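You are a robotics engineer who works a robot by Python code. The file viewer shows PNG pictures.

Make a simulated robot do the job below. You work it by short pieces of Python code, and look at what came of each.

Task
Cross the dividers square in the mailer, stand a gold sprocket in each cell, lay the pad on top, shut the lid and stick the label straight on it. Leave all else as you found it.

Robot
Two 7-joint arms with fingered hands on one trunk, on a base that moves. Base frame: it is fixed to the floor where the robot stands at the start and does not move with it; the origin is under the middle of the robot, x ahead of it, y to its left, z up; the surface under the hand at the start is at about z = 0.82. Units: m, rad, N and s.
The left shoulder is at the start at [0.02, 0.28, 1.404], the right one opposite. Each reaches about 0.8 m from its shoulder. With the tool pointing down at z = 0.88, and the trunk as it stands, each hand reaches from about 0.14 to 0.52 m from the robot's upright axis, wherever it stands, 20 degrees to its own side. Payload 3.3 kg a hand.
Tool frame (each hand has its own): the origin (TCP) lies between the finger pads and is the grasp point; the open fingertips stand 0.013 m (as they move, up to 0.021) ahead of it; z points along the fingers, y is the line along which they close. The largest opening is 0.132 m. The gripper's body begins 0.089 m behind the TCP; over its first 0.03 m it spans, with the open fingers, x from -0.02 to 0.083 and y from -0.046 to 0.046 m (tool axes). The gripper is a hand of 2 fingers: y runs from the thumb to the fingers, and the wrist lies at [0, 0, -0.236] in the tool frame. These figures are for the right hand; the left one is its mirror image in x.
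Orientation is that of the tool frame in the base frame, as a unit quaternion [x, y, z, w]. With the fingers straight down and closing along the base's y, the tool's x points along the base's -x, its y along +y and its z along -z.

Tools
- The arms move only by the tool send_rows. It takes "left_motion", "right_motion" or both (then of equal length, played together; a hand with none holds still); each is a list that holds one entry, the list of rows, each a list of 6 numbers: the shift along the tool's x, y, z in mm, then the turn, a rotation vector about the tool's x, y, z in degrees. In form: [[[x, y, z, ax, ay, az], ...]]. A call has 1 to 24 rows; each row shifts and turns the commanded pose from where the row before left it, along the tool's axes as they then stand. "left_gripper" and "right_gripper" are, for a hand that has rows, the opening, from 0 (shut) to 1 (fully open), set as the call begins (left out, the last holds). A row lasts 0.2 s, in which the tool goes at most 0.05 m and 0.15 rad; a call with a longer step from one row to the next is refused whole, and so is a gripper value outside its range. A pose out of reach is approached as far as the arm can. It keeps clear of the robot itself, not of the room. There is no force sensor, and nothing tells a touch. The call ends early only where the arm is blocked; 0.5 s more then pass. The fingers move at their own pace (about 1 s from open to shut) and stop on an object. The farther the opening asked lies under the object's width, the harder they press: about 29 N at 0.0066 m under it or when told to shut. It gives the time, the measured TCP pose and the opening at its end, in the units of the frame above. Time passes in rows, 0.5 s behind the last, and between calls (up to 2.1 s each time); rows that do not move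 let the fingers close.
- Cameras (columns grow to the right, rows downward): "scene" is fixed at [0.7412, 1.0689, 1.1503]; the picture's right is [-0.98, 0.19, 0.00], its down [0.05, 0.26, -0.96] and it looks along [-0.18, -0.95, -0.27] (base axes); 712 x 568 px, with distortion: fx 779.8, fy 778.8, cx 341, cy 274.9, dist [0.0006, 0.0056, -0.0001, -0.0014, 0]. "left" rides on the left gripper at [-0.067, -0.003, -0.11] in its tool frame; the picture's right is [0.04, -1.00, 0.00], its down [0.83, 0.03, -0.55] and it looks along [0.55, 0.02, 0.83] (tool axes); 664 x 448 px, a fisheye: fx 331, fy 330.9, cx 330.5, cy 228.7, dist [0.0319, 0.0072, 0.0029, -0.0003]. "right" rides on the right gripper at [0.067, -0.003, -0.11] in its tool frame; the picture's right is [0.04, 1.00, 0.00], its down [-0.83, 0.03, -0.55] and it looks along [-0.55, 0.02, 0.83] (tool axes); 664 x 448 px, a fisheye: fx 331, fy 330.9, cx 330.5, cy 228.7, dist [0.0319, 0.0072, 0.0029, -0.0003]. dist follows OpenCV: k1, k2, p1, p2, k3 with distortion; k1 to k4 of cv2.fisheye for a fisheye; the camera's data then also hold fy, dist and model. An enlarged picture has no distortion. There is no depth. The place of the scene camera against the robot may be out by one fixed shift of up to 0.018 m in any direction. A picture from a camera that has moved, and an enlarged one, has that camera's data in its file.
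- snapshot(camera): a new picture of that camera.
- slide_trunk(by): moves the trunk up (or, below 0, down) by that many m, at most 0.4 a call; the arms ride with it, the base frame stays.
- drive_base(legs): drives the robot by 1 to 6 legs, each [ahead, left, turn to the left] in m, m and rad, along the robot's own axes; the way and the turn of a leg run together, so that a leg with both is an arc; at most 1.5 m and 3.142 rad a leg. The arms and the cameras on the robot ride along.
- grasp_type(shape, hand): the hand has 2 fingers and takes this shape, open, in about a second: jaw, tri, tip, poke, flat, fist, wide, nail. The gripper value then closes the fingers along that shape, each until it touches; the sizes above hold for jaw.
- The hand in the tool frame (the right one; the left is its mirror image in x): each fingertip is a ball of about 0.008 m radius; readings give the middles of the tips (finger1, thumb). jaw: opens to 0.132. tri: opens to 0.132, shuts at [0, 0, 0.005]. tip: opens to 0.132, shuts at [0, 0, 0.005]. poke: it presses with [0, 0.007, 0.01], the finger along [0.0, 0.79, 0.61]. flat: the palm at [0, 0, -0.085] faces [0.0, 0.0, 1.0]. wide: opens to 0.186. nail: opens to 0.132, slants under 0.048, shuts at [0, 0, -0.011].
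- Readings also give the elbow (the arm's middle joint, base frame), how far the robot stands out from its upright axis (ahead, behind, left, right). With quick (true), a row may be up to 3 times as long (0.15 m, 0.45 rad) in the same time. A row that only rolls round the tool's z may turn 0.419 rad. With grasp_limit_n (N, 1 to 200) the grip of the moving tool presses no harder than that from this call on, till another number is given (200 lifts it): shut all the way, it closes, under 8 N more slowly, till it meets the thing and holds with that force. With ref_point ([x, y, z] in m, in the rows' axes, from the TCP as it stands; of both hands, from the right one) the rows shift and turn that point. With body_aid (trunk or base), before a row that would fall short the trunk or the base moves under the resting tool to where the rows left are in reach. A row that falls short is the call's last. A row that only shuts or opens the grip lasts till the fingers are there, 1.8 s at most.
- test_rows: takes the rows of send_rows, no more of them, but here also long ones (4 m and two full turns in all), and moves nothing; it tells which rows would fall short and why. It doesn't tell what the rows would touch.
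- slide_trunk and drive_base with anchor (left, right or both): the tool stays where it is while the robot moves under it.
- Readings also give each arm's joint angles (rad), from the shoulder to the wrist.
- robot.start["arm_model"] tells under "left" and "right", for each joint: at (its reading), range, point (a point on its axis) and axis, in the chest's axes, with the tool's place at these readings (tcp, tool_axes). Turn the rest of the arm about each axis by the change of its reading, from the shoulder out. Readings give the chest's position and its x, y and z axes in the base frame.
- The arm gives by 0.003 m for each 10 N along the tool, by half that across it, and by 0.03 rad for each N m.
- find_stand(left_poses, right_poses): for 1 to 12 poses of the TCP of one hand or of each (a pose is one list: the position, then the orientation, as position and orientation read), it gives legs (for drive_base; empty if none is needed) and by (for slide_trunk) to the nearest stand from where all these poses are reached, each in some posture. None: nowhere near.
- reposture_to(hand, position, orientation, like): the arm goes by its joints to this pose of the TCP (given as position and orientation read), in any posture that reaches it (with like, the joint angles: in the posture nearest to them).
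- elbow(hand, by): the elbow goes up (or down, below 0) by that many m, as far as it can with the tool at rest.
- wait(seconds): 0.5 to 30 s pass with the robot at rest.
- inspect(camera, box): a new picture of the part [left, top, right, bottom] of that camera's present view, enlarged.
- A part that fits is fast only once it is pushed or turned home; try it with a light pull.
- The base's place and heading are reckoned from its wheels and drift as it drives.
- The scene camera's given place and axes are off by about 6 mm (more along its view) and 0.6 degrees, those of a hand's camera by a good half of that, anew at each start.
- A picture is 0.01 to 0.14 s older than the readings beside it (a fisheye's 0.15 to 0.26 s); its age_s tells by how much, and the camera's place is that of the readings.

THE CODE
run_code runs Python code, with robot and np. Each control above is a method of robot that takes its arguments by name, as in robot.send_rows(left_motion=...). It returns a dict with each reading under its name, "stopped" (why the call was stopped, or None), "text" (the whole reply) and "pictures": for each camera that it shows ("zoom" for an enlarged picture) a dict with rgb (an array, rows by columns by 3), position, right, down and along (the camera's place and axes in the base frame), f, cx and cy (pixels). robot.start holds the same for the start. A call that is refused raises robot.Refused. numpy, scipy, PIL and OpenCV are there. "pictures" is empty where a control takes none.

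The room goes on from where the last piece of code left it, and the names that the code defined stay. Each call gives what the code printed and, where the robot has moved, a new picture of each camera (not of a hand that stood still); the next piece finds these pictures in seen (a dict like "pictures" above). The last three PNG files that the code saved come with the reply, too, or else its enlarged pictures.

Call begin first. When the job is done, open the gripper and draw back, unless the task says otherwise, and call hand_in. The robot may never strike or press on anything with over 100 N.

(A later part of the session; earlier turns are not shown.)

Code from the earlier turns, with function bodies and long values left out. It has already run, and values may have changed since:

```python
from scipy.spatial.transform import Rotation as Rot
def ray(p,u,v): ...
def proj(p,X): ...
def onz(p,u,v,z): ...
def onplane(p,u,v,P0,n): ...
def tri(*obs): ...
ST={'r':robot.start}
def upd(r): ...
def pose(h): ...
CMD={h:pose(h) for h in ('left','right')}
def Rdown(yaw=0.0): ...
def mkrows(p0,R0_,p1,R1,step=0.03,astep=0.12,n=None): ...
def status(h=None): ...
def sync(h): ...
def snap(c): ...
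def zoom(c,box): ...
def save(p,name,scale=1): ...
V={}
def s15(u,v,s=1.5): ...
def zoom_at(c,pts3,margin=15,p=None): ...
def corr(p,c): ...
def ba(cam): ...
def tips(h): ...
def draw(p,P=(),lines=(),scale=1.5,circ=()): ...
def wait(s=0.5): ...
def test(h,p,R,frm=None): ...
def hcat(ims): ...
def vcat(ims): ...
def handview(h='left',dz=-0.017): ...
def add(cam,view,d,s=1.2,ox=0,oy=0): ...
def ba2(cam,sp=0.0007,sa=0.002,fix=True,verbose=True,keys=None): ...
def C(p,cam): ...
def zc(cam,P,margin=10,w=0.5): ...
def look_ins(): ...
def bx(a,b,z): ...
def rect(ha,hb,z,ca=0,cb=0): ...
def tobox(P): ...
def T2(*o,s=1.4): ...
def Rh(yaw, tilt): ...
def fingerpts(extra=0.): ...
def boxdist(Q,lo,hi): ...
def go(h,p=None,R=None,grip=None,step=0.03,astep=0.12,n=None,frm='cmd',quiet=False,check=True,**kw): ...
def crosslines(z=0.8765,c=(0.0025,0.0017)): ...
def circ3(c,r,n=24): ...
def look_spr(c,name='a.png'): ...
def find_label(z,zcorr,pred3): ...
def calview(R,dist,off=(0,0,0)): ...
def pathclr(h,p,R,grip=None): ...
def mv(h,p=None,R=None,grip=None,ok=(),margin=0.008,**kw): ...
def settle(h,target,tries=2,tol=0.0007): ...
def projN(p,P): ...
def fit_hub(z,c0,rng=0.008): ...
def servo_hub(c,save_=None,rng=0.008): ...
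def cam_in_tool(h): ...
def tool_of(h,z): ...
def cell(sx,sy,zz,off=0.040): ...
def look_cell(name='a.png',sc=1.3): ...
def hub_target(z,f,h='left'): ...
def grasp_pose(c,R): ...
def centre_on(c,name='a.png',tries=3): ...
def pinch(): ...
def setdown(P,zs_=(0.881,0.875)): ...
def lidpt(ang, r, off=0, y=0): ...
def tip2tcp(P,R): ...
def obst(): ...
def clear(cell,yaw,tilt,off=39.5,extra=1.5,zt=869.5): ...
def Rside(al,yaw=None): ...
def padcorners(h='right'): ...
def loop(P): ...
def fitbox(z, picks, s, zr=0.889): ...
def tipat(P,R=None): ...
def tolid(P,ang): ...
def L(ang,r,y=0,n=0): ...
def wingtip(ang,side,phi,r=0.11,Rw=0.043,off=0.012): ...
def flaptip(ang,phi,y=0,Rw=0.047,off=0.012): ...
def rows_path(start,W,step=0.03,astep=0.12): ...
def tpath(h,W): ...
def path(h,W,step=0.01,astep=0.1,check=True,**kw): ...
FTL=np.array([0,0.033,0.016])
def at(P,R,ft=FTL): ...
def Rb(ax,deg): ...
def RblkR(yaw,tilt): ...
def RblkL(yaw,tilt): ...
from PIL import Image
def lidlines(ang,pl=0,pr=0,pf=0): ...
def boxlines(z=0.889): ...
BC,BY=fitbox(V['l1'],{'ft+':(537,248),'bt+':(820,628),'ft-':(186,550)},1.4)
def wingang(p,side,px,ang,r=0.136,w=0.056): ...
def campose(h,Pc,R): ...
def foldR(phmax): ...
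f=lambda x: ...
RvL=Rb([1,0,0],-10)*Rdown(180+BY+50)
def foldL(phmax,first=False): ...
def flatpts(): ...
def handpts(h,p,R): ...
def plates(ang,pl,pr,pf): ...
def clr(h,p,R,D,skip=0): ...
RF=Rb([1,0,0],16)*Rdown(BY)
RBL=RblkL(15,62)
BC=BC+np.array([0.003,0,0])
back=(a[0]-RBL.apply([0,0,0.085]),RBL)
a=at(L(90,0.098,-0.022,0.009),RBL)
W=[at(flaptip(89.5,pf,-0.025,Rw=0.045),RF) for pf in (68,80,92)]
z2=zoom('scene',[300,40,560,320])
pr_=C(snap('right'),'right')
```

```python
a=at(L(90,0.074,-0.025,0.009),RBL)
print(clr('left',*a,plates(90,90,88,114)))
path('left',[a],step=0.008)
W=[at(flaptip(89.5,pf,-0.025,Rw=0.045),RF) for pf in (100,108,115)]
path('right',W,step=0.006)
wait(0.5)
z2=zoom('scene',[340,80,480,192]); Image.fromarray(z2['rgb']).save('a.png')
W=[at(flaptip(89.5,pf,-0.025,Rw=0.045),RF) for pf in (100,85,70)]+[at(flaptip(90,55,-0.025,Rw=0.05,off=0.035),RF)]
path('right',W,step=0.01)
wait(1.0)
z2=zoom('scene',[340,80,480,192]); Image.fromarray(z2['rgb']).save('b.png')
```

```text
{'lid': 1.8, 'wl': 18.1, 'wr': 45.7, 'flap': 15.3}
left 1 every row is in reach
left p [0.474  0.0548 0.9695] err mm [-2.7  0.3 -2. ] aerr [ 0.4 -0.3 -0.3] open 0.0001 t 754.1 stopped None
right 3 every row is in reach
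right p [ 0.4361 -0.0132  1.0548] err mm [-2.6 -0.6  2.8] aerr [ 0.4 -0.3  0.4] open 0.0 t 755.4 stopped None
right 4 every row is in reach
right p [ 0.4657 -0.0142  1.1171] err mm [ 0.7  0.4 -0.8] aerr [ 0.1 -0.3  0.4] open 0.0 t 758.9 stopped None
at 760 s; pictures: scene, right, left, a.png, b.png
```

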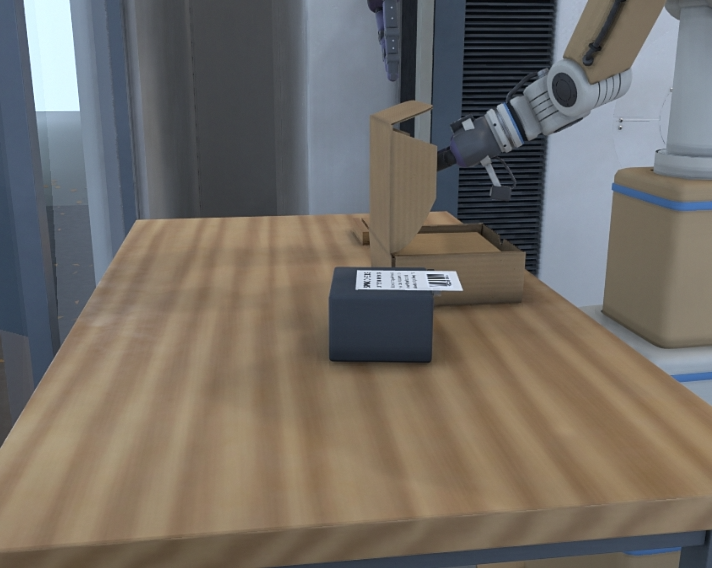

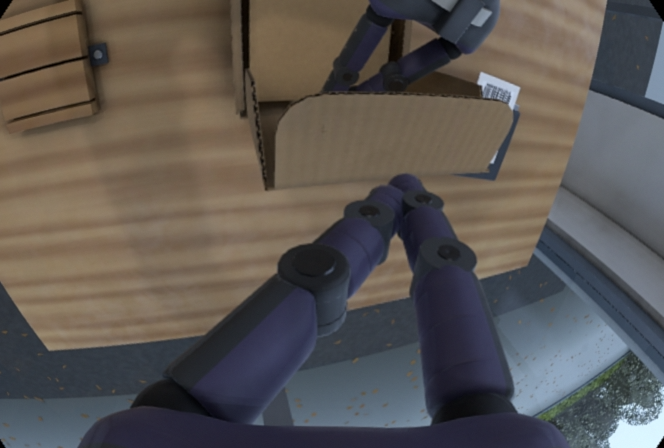

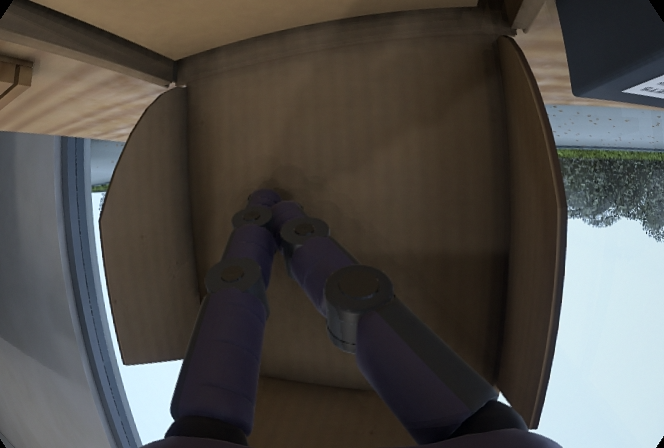

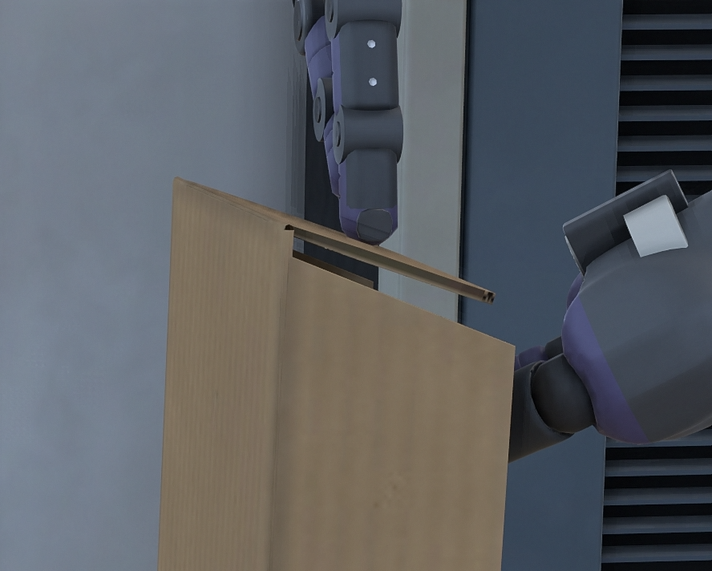

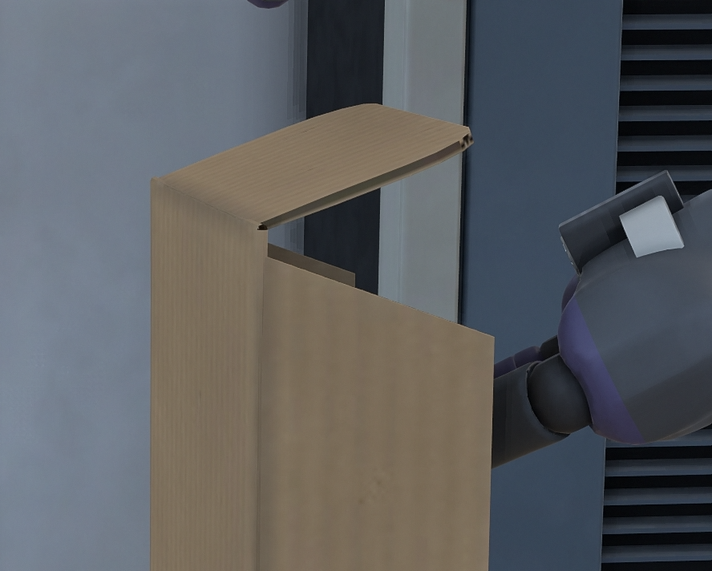

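```python
p_,R_=CMD['left']
path('left',[(p_+Rb([0,0,1],0).apply(Rot.from_euler('z',BY,degrees=True).apply([-0.085,0.015,0.012])),RBL),at(bx(-0.04,0.06,1.03),RblkL(15,40)),at(bx(-0.03,0.17,1.02),Rh(180+BY-45,25))],step=0.022)
lp=lambda a,r=0.14,y=-0.02,n=-0.011: at(L(a,r,y,n),RF)
path('right',[at(L(92,0.21,-0.02,-0.03),RF),lp(92,n=-0.028)],step=0.015)
path('right',[lp(a) for a in (91,84,77,70,63,56)],step=0.009)
wait(0.5)
z2=zoom('scene',[350,110,560,278]); Image.fromarray(z2['rgb']).save('a.png')
z=zc('left',[bx(a_,b,z_) for a_ in (-0.09,0.1) for b in (-0.09,0.09) for z_ in (0.88,0.97)]); draw(z,lines=boxlines()+lidlines(56,90,88,67),scale=1.4).save('b.png')
```

```text
left 3 every row is in reach
left p [0.4016 0.2496 1.033 ] err mm [-1.5  1.3 -1.5] aerr [ 0.4 -0.3  0.2] open 0.0001 t 764.3 stopped None
right 2 every row is in reach
right p [ 0.5197 -0.0144  1.0358] err mm [ 0.7 -0.8  0.4] aerr [ 0.1 -0.1  0.3] open 0.0 t 767.1 stopped None
right 6 every row is in reach
right p [ 0.4171 -0.0057  1.0206] err mm [0.4 0.3 0.1] aerr [ 0.1 -0.   0.2] open 0.0 t 770.8 stopped None
at 772 s; pictures: scene, right, left, a.png, b.png
```

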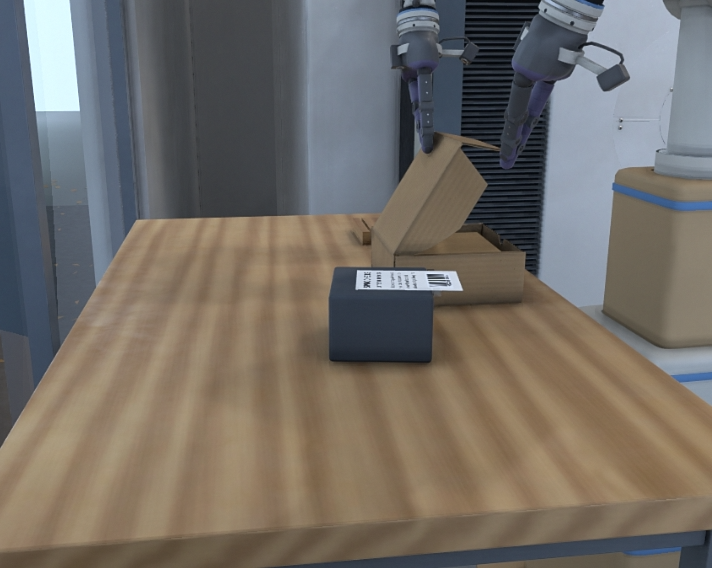

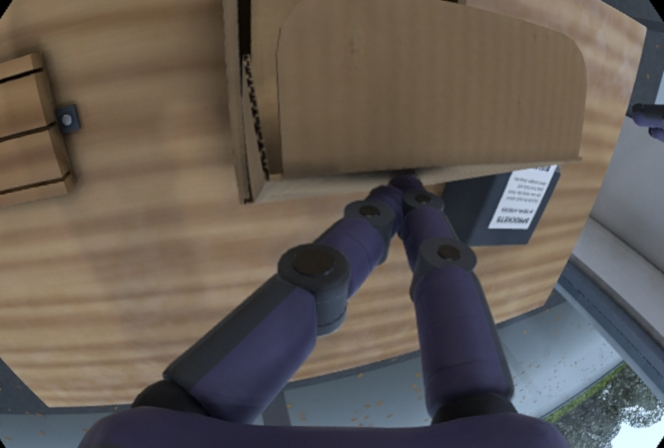

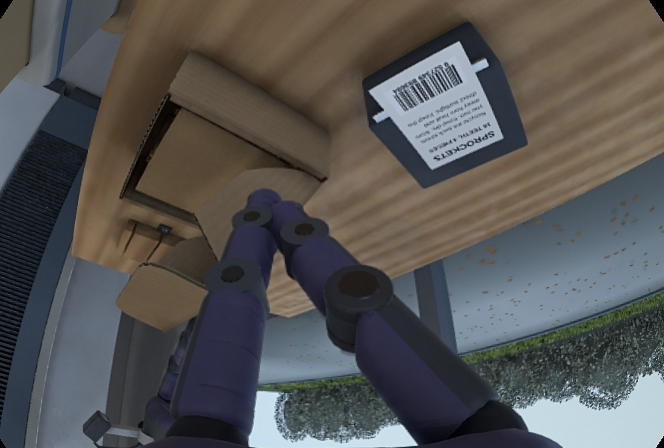

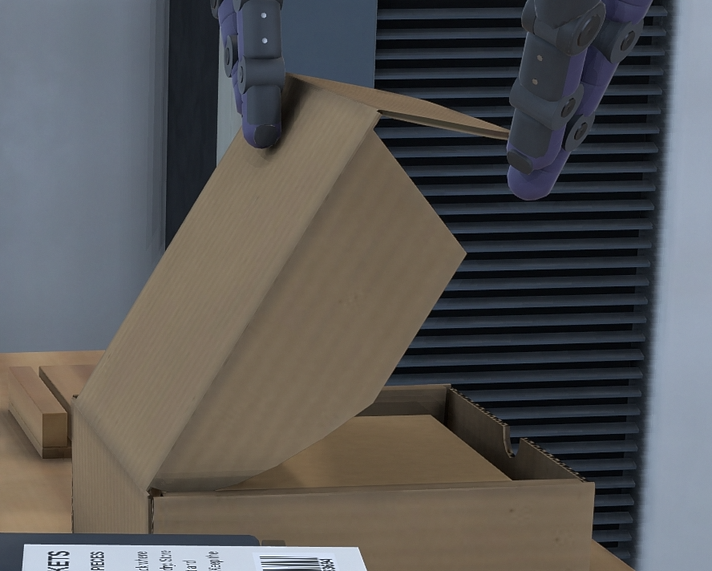

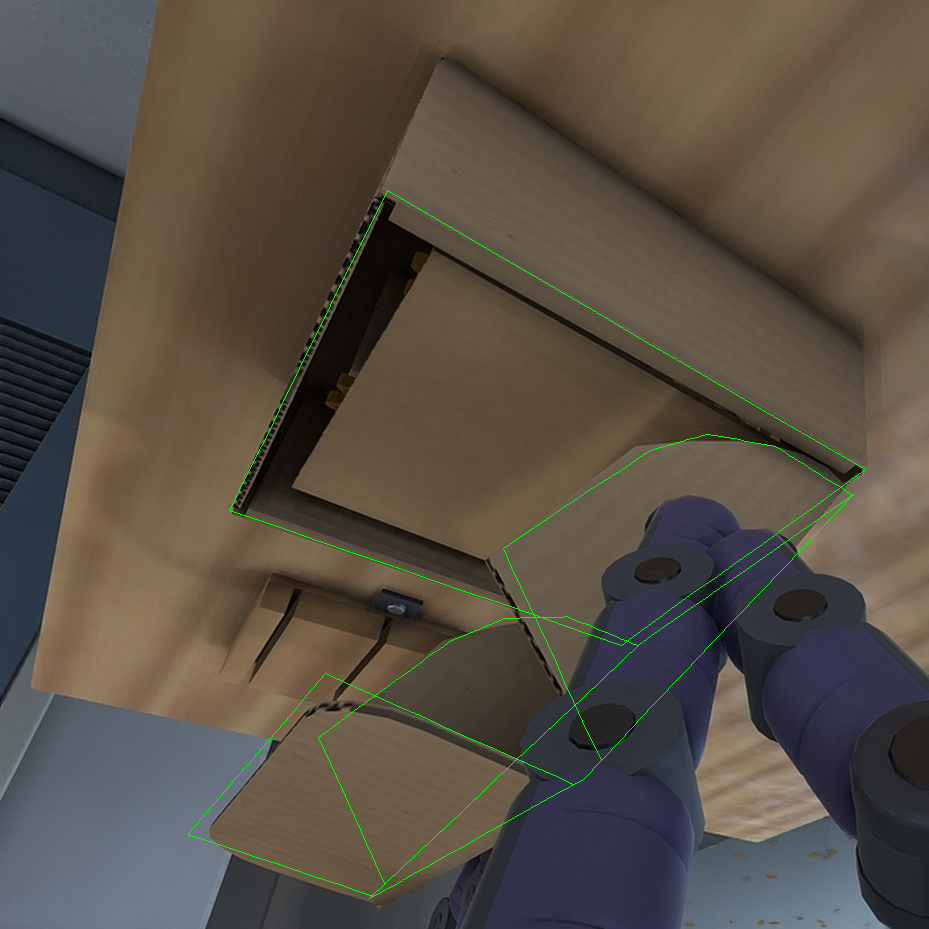

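```python
Wv=campose('left',bx(-0.195,0.081,1.065),RvL)
print(tobox(Wv[0]+RvL.apply(FTL)),clr('left',*Wv,plates(56,90,88,67)))
path('left',[at(bx(-0.13,0.17,1.0),Rh(180+BY,10)),Wv],step=0.025)
z=zc('left',[bx(a_,b,z_) for a_ in (-0.06,0.09) for b in (0.06,0.10) for z_ in (0.88,0.98)]); V['l4']=z; print(tobox(z['position']))
draw(z,scale=1.4).save('a.png'); draw(z,lines=boxlines()+lidlines(56,90,88,67),scale=1.4).save('b.png')
```

```text
[-0.1251  0.0875  0.9359] {'lid': 111.5, 'wl': 80.9, 'wr': 185.5, 'flap': 54.7}
left 2 every row is in reach
left p [0.2582 0.1739 0.9458] err mm [-1.3  2.  -2.3] aerr [ 0.6 -0.2  0.2] open 0.0001 t 776.1 stopped None
[-0.1962  0.0774  1.0618]
at 777 s; pictures: scene, left, a.png, b.png
```

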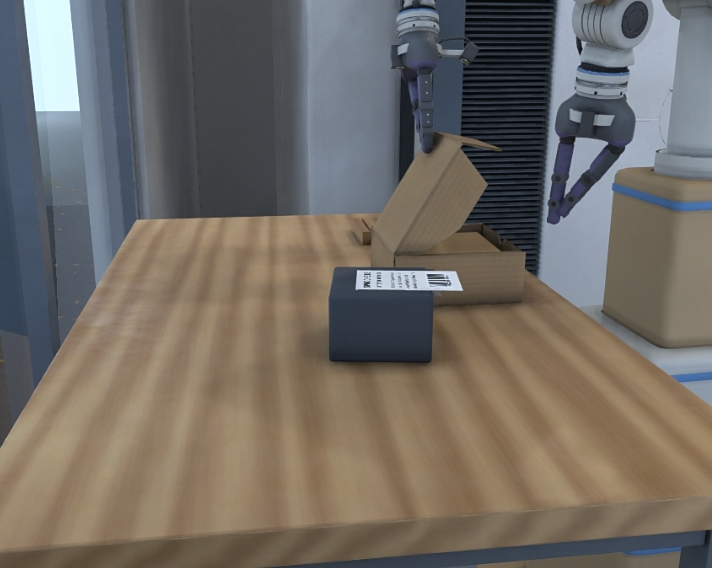

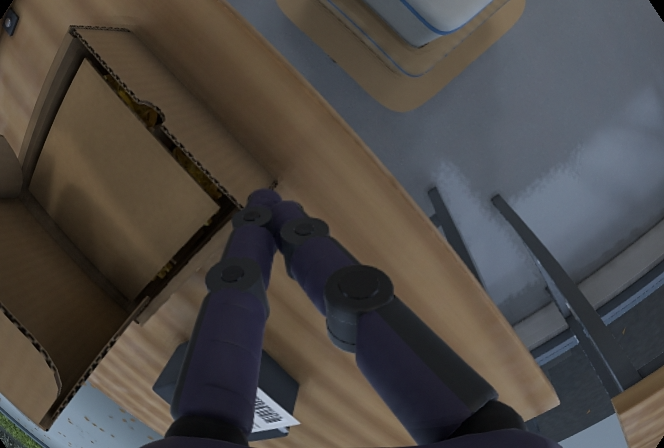

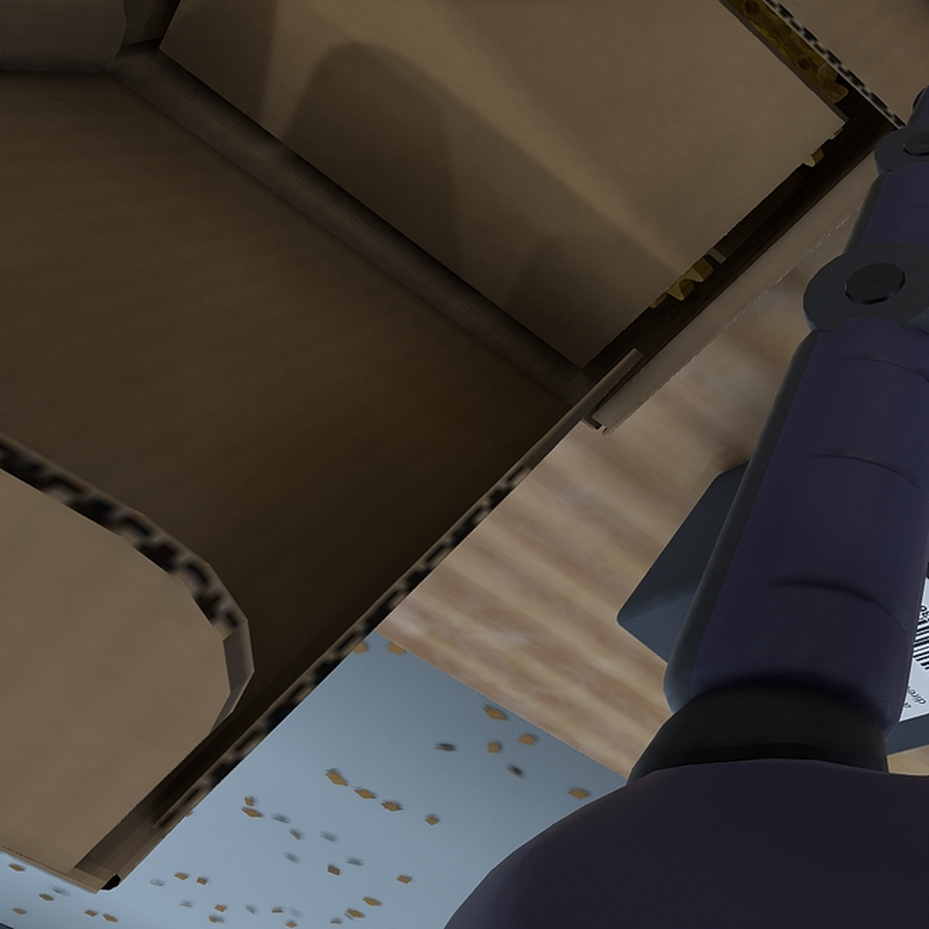

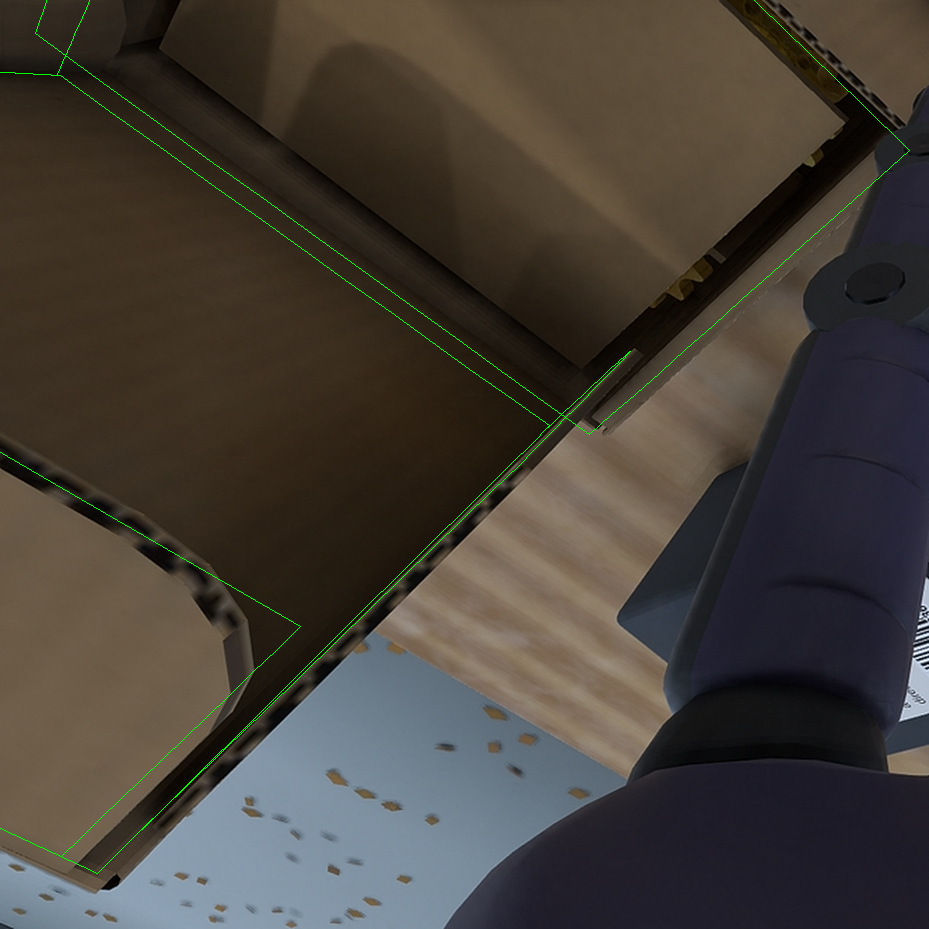

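```python
path('right',[lp(a) for a in (50,45,40)],step=0.006)
z=zc('left',[bx(a_,b,z_) for a_ in (-0.07,0.07) for b in (0.06,0.10) for z_ in (0.88,0.95)]); V['l4']=z
draw(z,scale=1.4).save('a.png')
z=zc('right',[bx(a_,b,z_) for a_ in (-0.07,0.09) for b in (-0.06,-0.10) for z_ in (0.88,0.95)],w=0); V['r4']=z
draw(z,scale=1.4).save('b.png')
z2=zoom('scene',[350,150,560,318]); Image.fromarray(z2['rgb']).save('c.png')
```

```text
right 3 every row is in reach
right p [ 0.3851 -0.0036  0.9962] err mm [-0.1  0.  -1.1] aerr [ 0.2 -0.1  0.2] open 0.0 t 778.7 stopped None
at 779 s; pictures: scene, right, a.png, b.png, c.png
```

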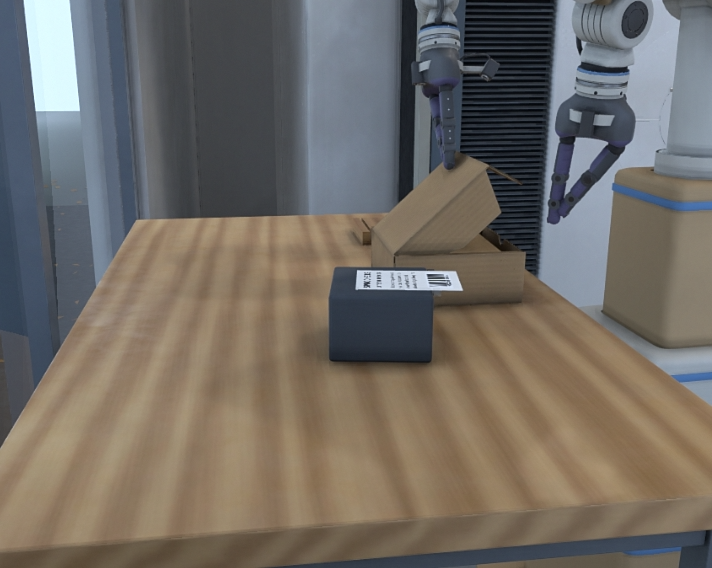

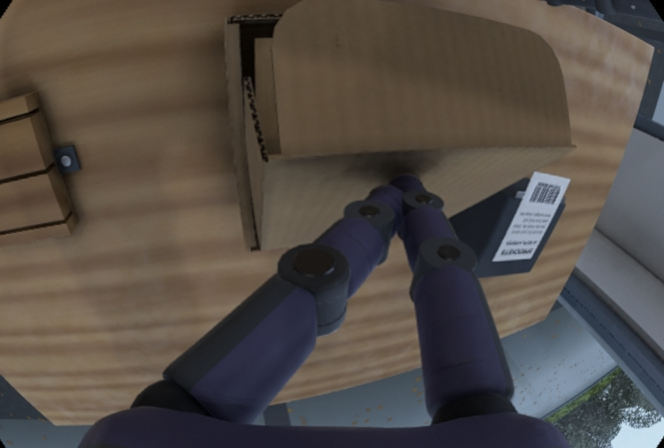

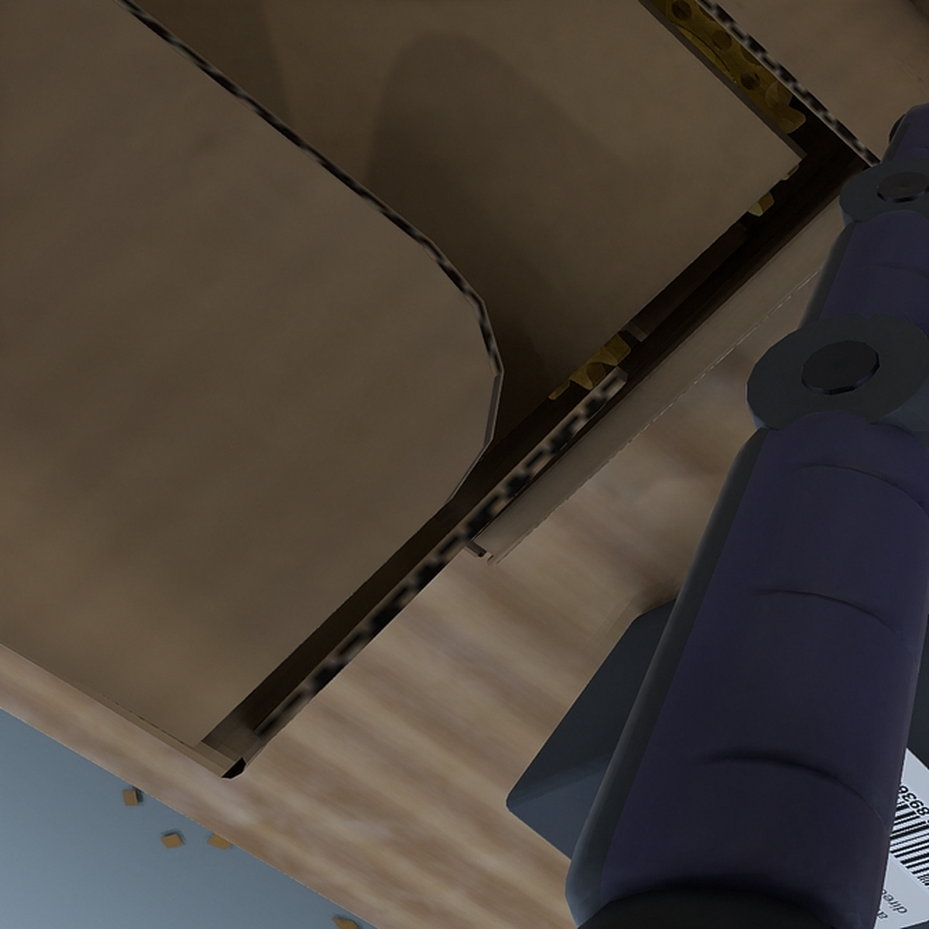

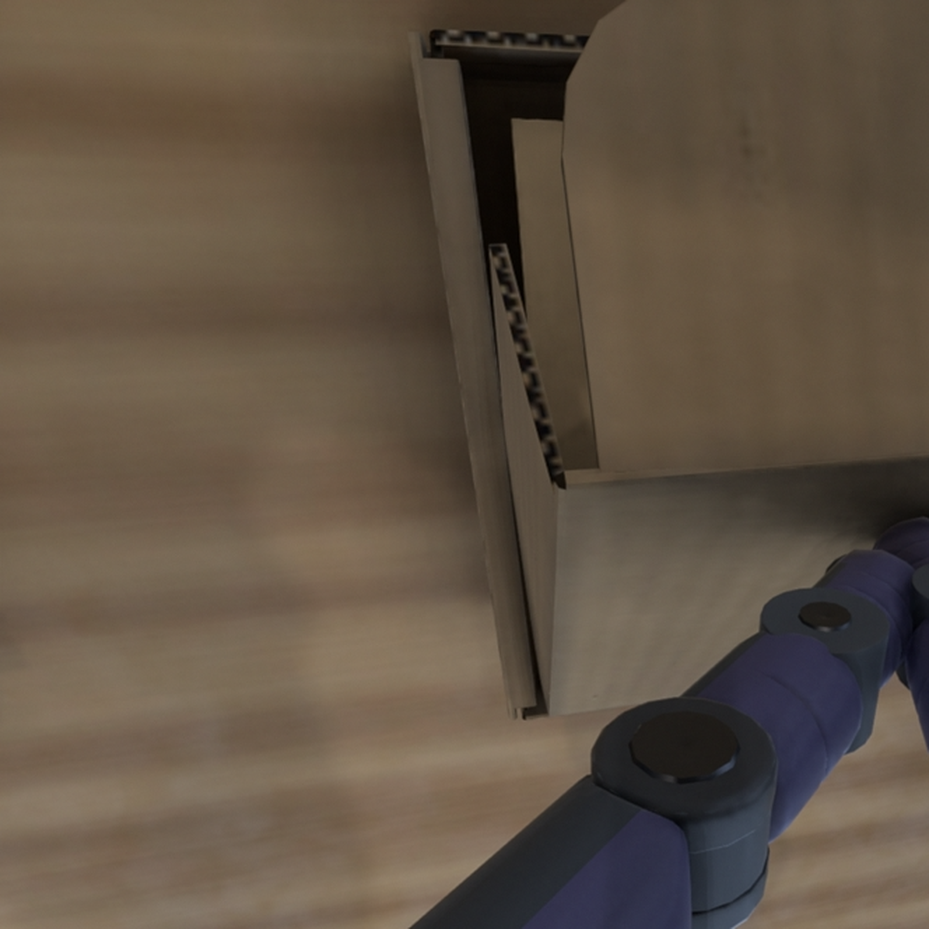

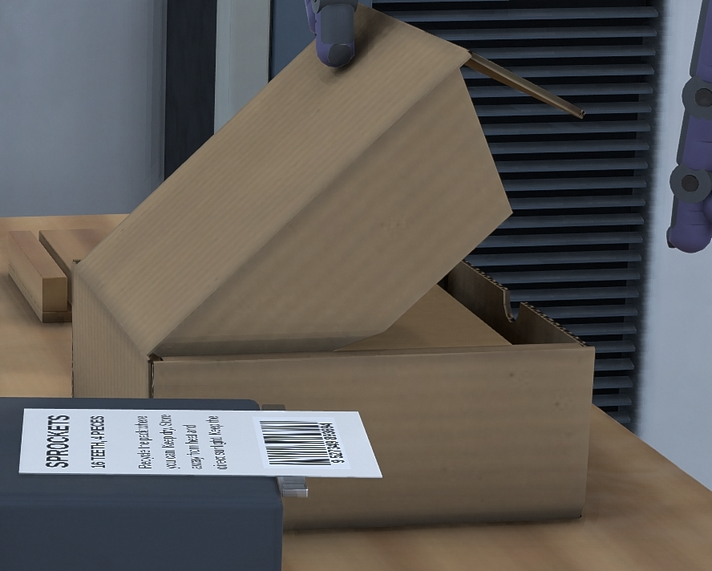

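```python
Wv=campose('left',bx(-0.215,0.083,1.065),RvL); path('left',[Wv],step=0.02)
print([clr('left',*Wv,plates(a,90,88,67))['flap'] for a in (35,24,10)])
path('right',[lp(a) for a in (35,30,24)],step=0.005)
z=zc('left',[bx(a_,b,z_) for a_ in (-0.09,0.07) for b in (0.06,0.10) for z_ in (0.88,0.95)]); V['l4']=z
draw(z,scale=1.4).save('a.png')
z=zc('right',[bx(a_,b,z_) for a_ in (-0.09,0.09) for b in (-0.06,-0.10) for z_ in (0.88,0.95)],w=0); V['r4']=z
draw(z,scale=1.4).save('b.png')
z2=zoom('scene',[350,150,560,318]); Image.fromarray(z2['rgb']).save('c.png')
```

```text
left 1 every row is in reach
left p [0.2397 0.1752 0.9453] err mm [-0.  -0.2 -2.8] aerr [ 0.3 -0.3  0.1] open 0.0001 t 780.0 stopped None
[38.1, 33.2, 56.7]
right 3 every row is in reach
right p [ 0.3616 -0.003   0.9659] err mm [ 0.3 -1.2 -0.4] aerr [ 0.2 -0.1  0.2] open 0.0 t 782.2 stopped None
at 783 s; pictures: scene, right, left, a.png, b.png, c.png
```

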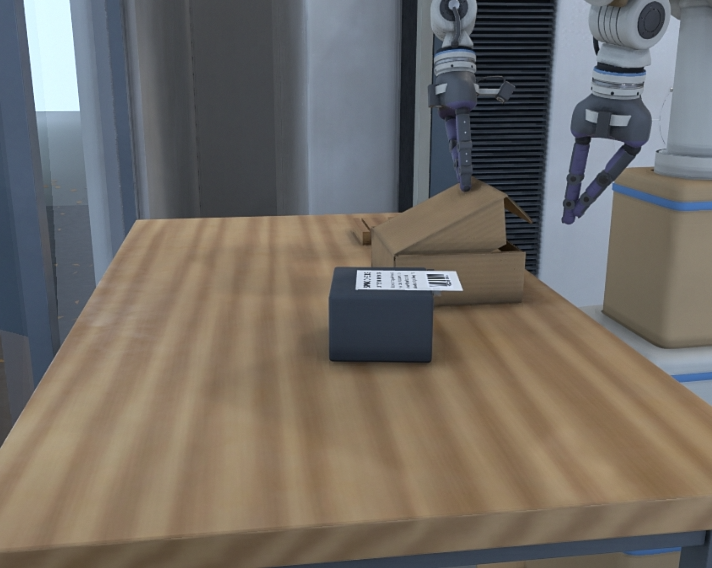

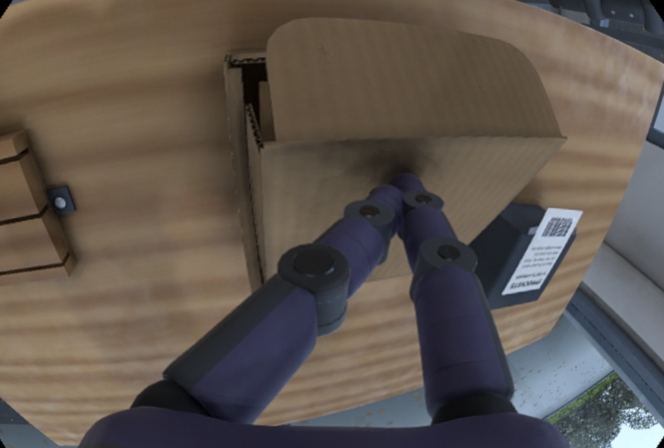

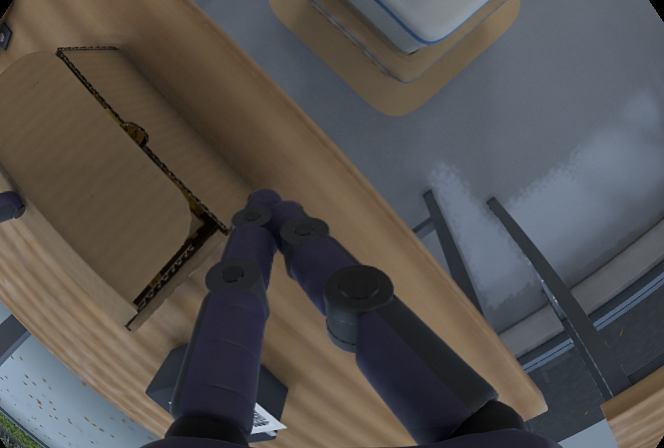

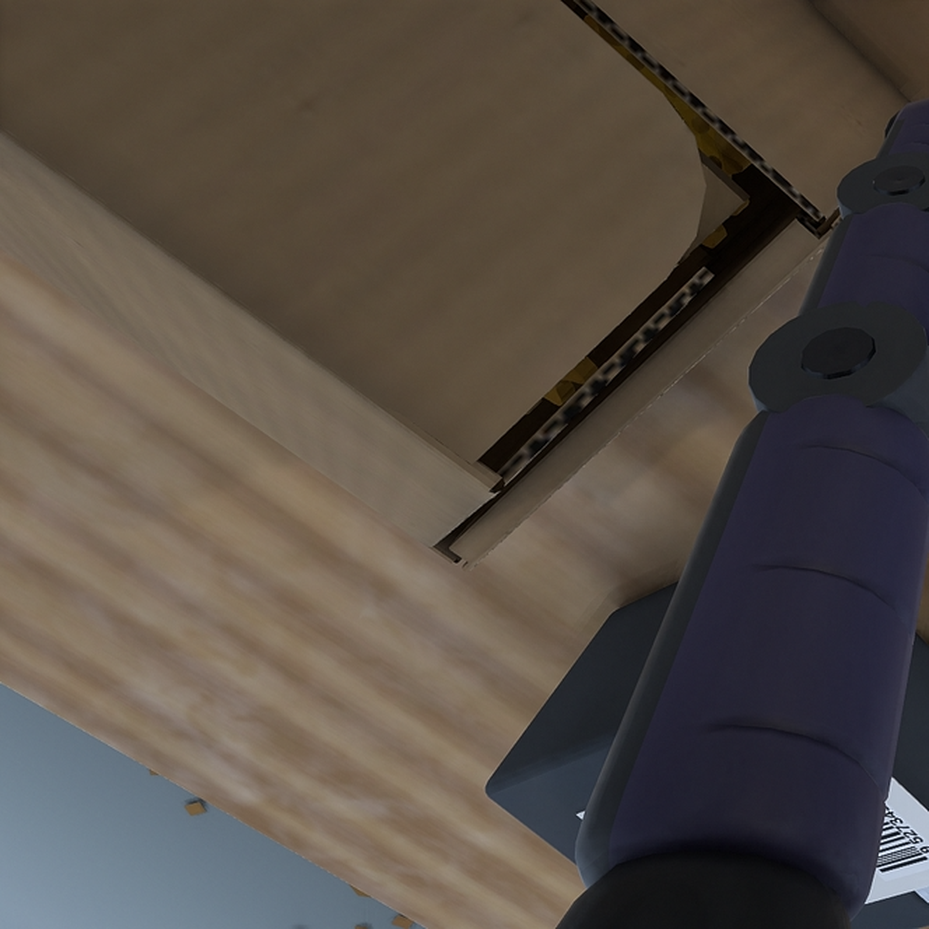

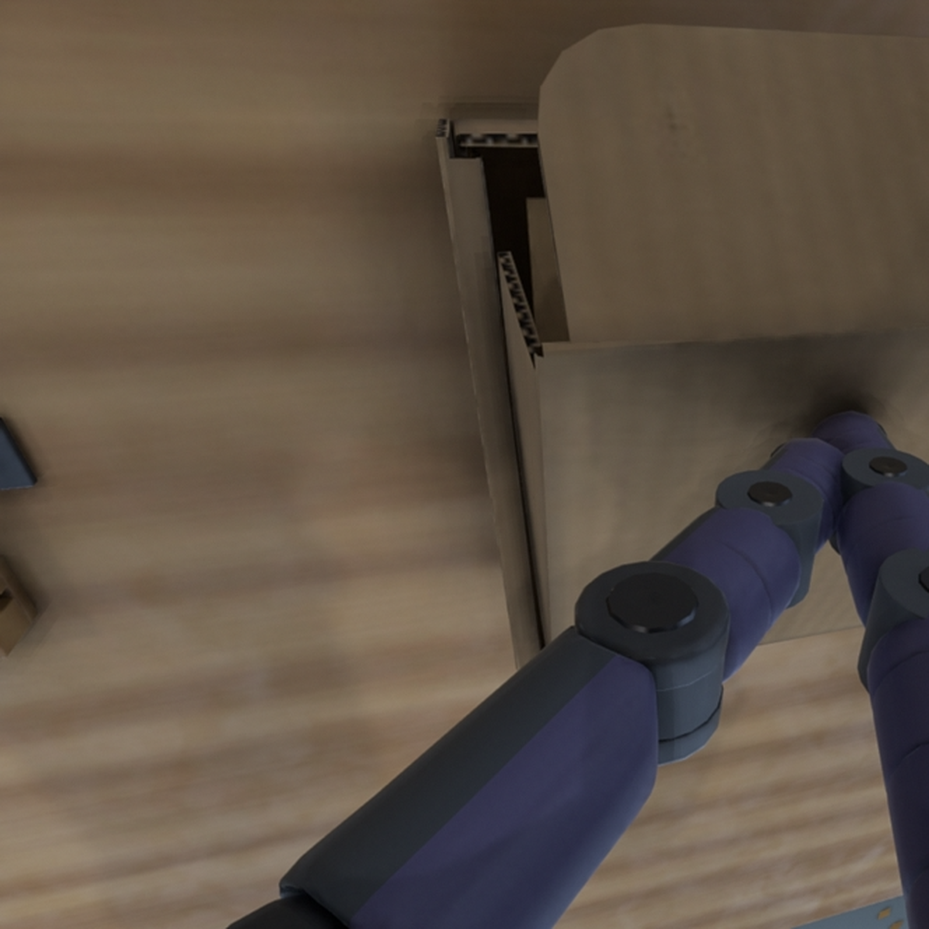

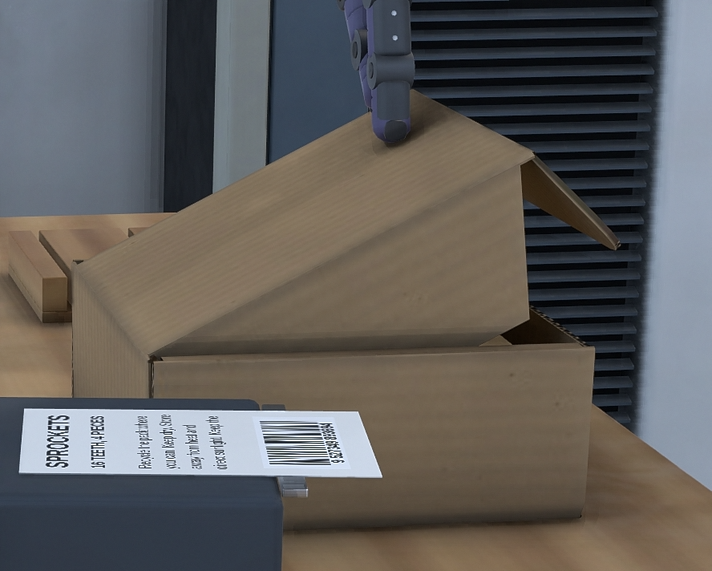

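```python
path('right',[lp(a) for a in (19,14,10)],step=0.005)
wait(0.5)
z2=zoom('scene',[350,150,560,318]); Image.fromarray(z2['rgb']).save('a.png')
path('right',[lp(a) for a in (16,24,32,38)],step=0.008)
wait(1.0)
z2=zoom('scene',[350,150,560,318]); Image.fromarray(z2['rgb']).save('b.png')
```

```text
right 3 every row is in reach
right p [ 0.3475 -0.0014  0.9345] err mm [-0.6 -0.5 -0.2] aerr [ 0.2 -0.   0.2] open 0.0 t 784.8 stopped None
right 4 every row is in reach
right p [ 0.383  -0.0043  0.9924] err mm [ 1.2 -0.9 -1.4] aerr [ 0.2 -0.   0.2] open 0.0 t 787.6 stopped None
at 789 s; pictures: scene, right, a.png, b.png
```

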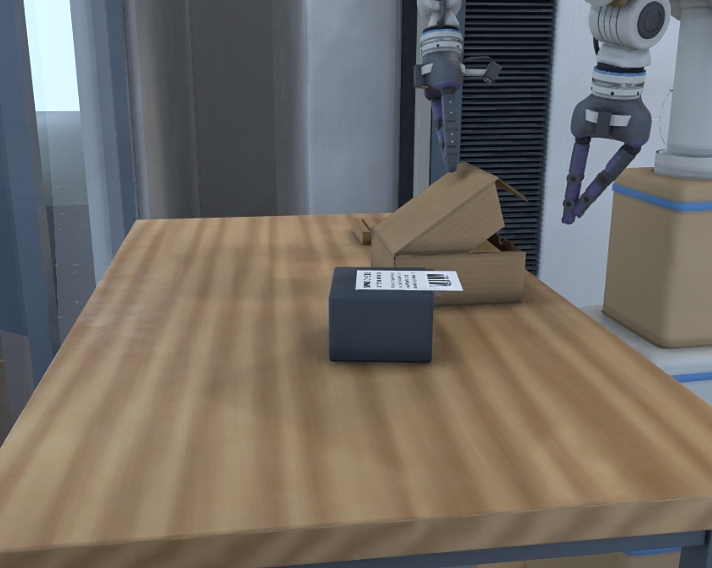

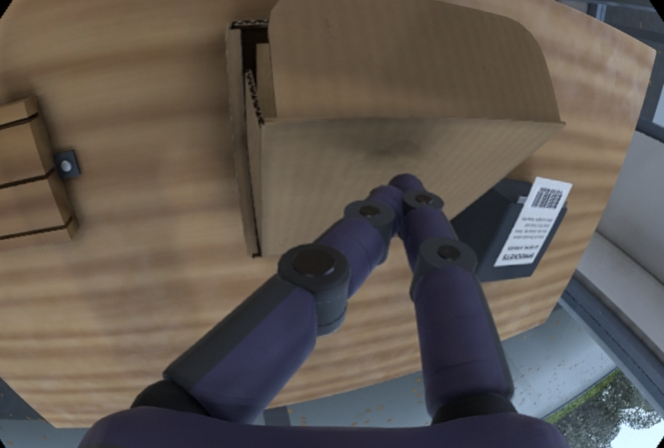

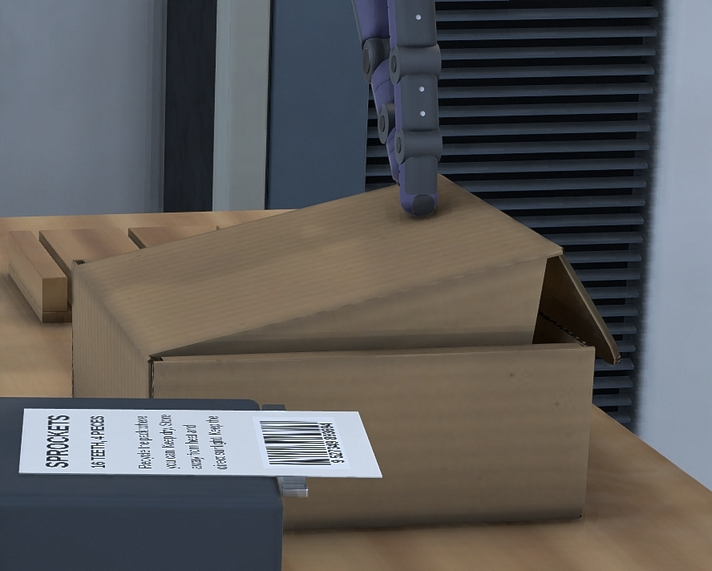

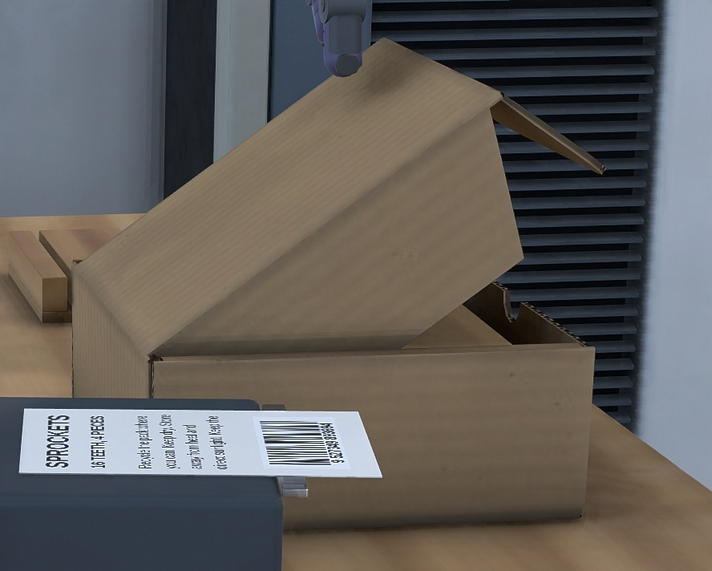

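```python
zs=C(z2,'scene')
Rz_=Rot.from_euler('z',BY,degrees=True); ny=Rz_.apply([0,1,0])
def sc_xz(z,px,y):
    d=ray(z,*px); d=d[1] if isinstance(d,tuple) else d
    o=z['position']; t=((bx(0,y,0)-o)@ny)/(d@ny); return tobox(o+t*d)[[0,2]]
Hs=sc_xz(zs,(152,357),0.083); Fs=sc_xz(zs,(594,347),0.0915); print(Hs,Fs)
def angs(z,crease,tip=None):
    c=sc_xz(z,crease,0.083); th=np.degrees(np.arctan2(c[1]-Hs[1],Hs[0]-c[0])); out=[th,np.linalg.norm(c-Hs)]
    if tip is not None:
        t=sc_xz(z,tip,0.06); out+=[th-np.degrees(np.arctan2(t[1]-c[1],c[0]-t[0])),np.linalg.norm(t-c)]
    return np.round(out,3)
print(angs(zs,(500,93),(604,169)),angs(zs,(562,253),(619,359)),angs(zs,(533,157),(618,245)))
RBk=Rb([0,1,0],8)*Rb([1,0,0],-16)*Rdown(180+BY)
RT=Rb([0,1,0],-18)*Rb([1,0,0],16)*Rdown(BY)
ak=at(bx(0.0945,0.005,0.874),RBk)
print(clr('left',*ak,plates(36,90,88,67)))
WL=[at(bx(-0.14,0.17,1.0),Rh(180+BY,0)),at(bx(0.0,0.17,1.03),RBk),at(bx(0.115,0.12,1.0),RBk),at(bx(0.112,0.005,0.96),RBk),at(bx(0.108,0.005,0.874),RBk),ak]
tpath('left',WL)
def fp(th,ph,w,y=-0.005,off=0.011): return at(flaptip(th,ph,y,Rw=w,off=off),RT)
WR=[at(bx(-0.09,-0.02,1.02),RT),fp(35.5,67,0.04,off=0.025),fp(35.5,67,0.04),fp(30,80,0.037),fp(26,95,0.035),fp(20,102,0.033),fp(13,97,0.032)]
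for w_ in WR: print(tobox(w_[0]+RT.apply(FTL)).round(4))
tpath('right',WR)
print(clr('right',*WR[-1],plates(13,90,88,97),skip=2))
```

```text
[0.083  0.9079] [-0.0873  0.909 ]
[36.955  0.163 70.61   0.061] [12.946  0.162 67.732  0.059] [26.99   0.162 68.79   0.059]
{'lid': -3.3, 'wl': 16.2, 'wr': 77.7, 'flap': 68.8}
left 6 left hand would fall short: row 3, 4, 5, 6 (row 3: joint 3 at its end (1 is at the shoulder); short by 0.041 m and 0.0 rad; the last pose is in reach with the trunk moved by -0.2 m; with body_aid the robot looks for a place from which the rows are in reach)
[-0.09 -0.02  1.02]
[-0.0919 -0.005   0.9881]
[-0.0846 -0.005   0.9762]
[-0.0857 -0.005   0.9533]
[-0.0819 -0.005   0.9359]
[-0.0816 -0.005   0.9178]
[-0.0864 -0.005   0.8991]
right 7 every row is in reach
{'lid': 12.1, 'wl': 81.9, 'wr': 29.2, 'flap': 4.2}
at 789 s; pictures: scene
```

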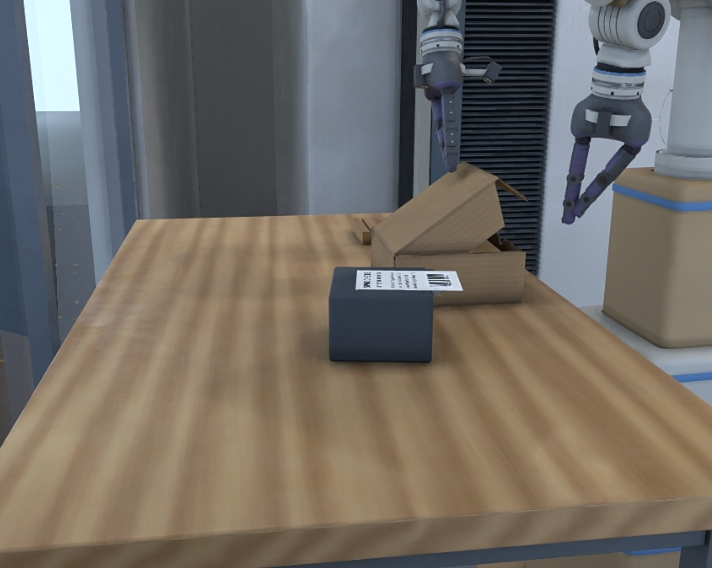

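```python
path('right',[at(bx(-0.06,-0.03,1.03),RT)],step=0.02)
r=upd(robot.slide_trunk(by=-0.16,anchor='both')); print(r['stopped'],r['chest position']); status()
RBk=Rb([0,1,0],5)*Rb([1,0,0],-18)*Rdown(180+BY)
ak=at(bx(0.0955,0.005,0.878),RBk)
WL=[at(bx(-0.14,0.18,1.0),Rh(180+BY,0)),at(bx(0.0,0.18,1.03),RBk),at(bx(0.115,0.12,1.0),RBk),at(bx(0.112,0.005,0.96),RBk),at(bx(0.108,0.005,0.878),RBk),ak]
tpath('left',WL); tpath('right',WR[1:])
print(clr('left',*ak,plates(37,90,88,67)))
```

```text
right 1 every row is in reach
right p [ 0.3319 -0.0118  1.0347] err mm [-1.9 -2.  -1.5] aerr [ 0.1 -0.3  0.3] open 0.0 t 789.9 stopped None
None [0.0058, 0.0385, 1.2869]
left p [0.2394 0.1747 0.9457] err mm [-0.3 -0.7 -2.4] aerr [ 0.3 -0.3 -0.1] open 0.0001 t 792.8 stopped None
right p [ 0.3321 -0.0122  1.035 ] err mm [-1.7 -2.4 -1.2] aerr [-0.  -0.3  0.3] open 0.0 t 792.8 stopped None
left 6 left hand would fall short: row 4, 5, 6 (row 4: joint 3 at its end (1 is at the shoulder); short by 0.01 m and 0.0 rad; another posture of the arm reaches the last pose; with body_aid the robot looks for a place from which the rows are in reach)
right 6 every row is in reach
{'lid': -2.7, 'wl': 16.3, 'wr': 77.0, 'flap': 61.1}
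at 793 s; pictures: scene, right
```

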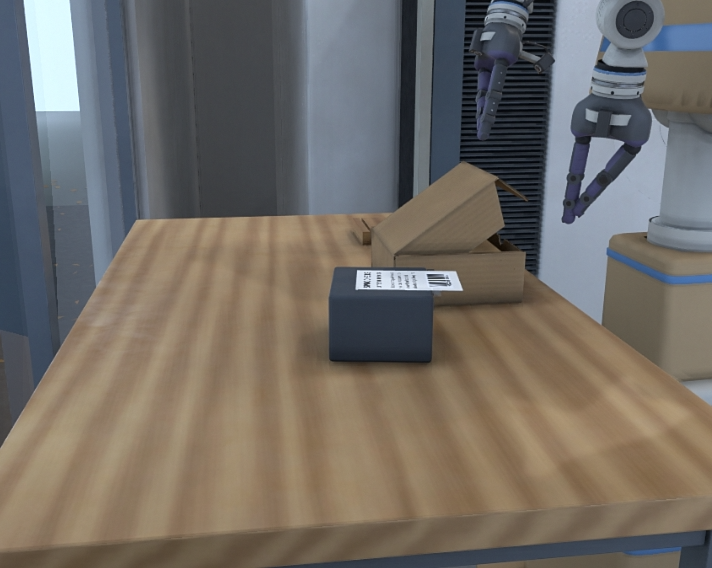

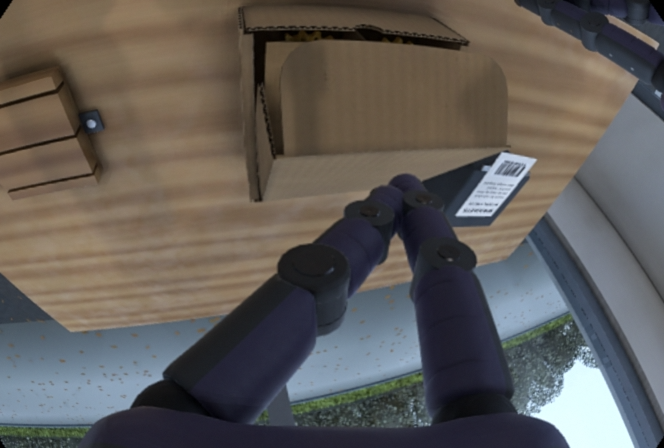

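```python
for lean,tl,yw in ((0,25,0),(0,30,0),(0,25,-20),(-5,25,0),(3,30,-20)):
    R=Rb([0,1,0],lean)*Rb([1,0,0],-tl)*Rdown(180+BY+yw)
    ak=at(bx(0.099,0.012,0.876),R)
    WL=[at(bx(-0.14,0.18,1.0),Rh(180+BY,0)),at(bx(0.0,0.18,1.03),R),at(bx(0.112,0.12,0.97),R),at(bx(0.112,0.012,0.93),R),at(bx(0.110,0.012,0.876),R),ak]
    print(lean,tl,yw,clr('left',*ak,plates(37,90,88,67)),end=' '); tpath('left',WL)
```

```text
0 25 0 {'lid': -2.2, 'wl': 5.5, 'wr': 84.6, 'flap': 58.6} left 6 every row is in reach
0 30 0 {'lid': -3.1, 'wl': 1.2, 'wr': 84.6, 'flap': 63.1} left 6 every row is in reach
0 25 -20 {'lid': -2.4, 'wl': 18.0, 'wr': 84.6, 'flap': 81.6} left 6 every row is in reach
-5 25 0 {'lid': -4.0, 'wl': 3.8, 'wr': 84.6, 'flap': 51.6} left 6 every row is in reach
3 30 -20 {'lid': -1.5, 'wl': 16.3, 'wr': 84.7, 'flap': 90.6} left 6 left hand would fall short: row 5 (row 5: joint 3 at its end (1 is at the shoulder); short by 0.033 m and 0.0 rad; another posture of the arm reaches the last pose; with body_aid the robot looks for a place from which the rows are in reach)
at 793 s; pictures: scene
```

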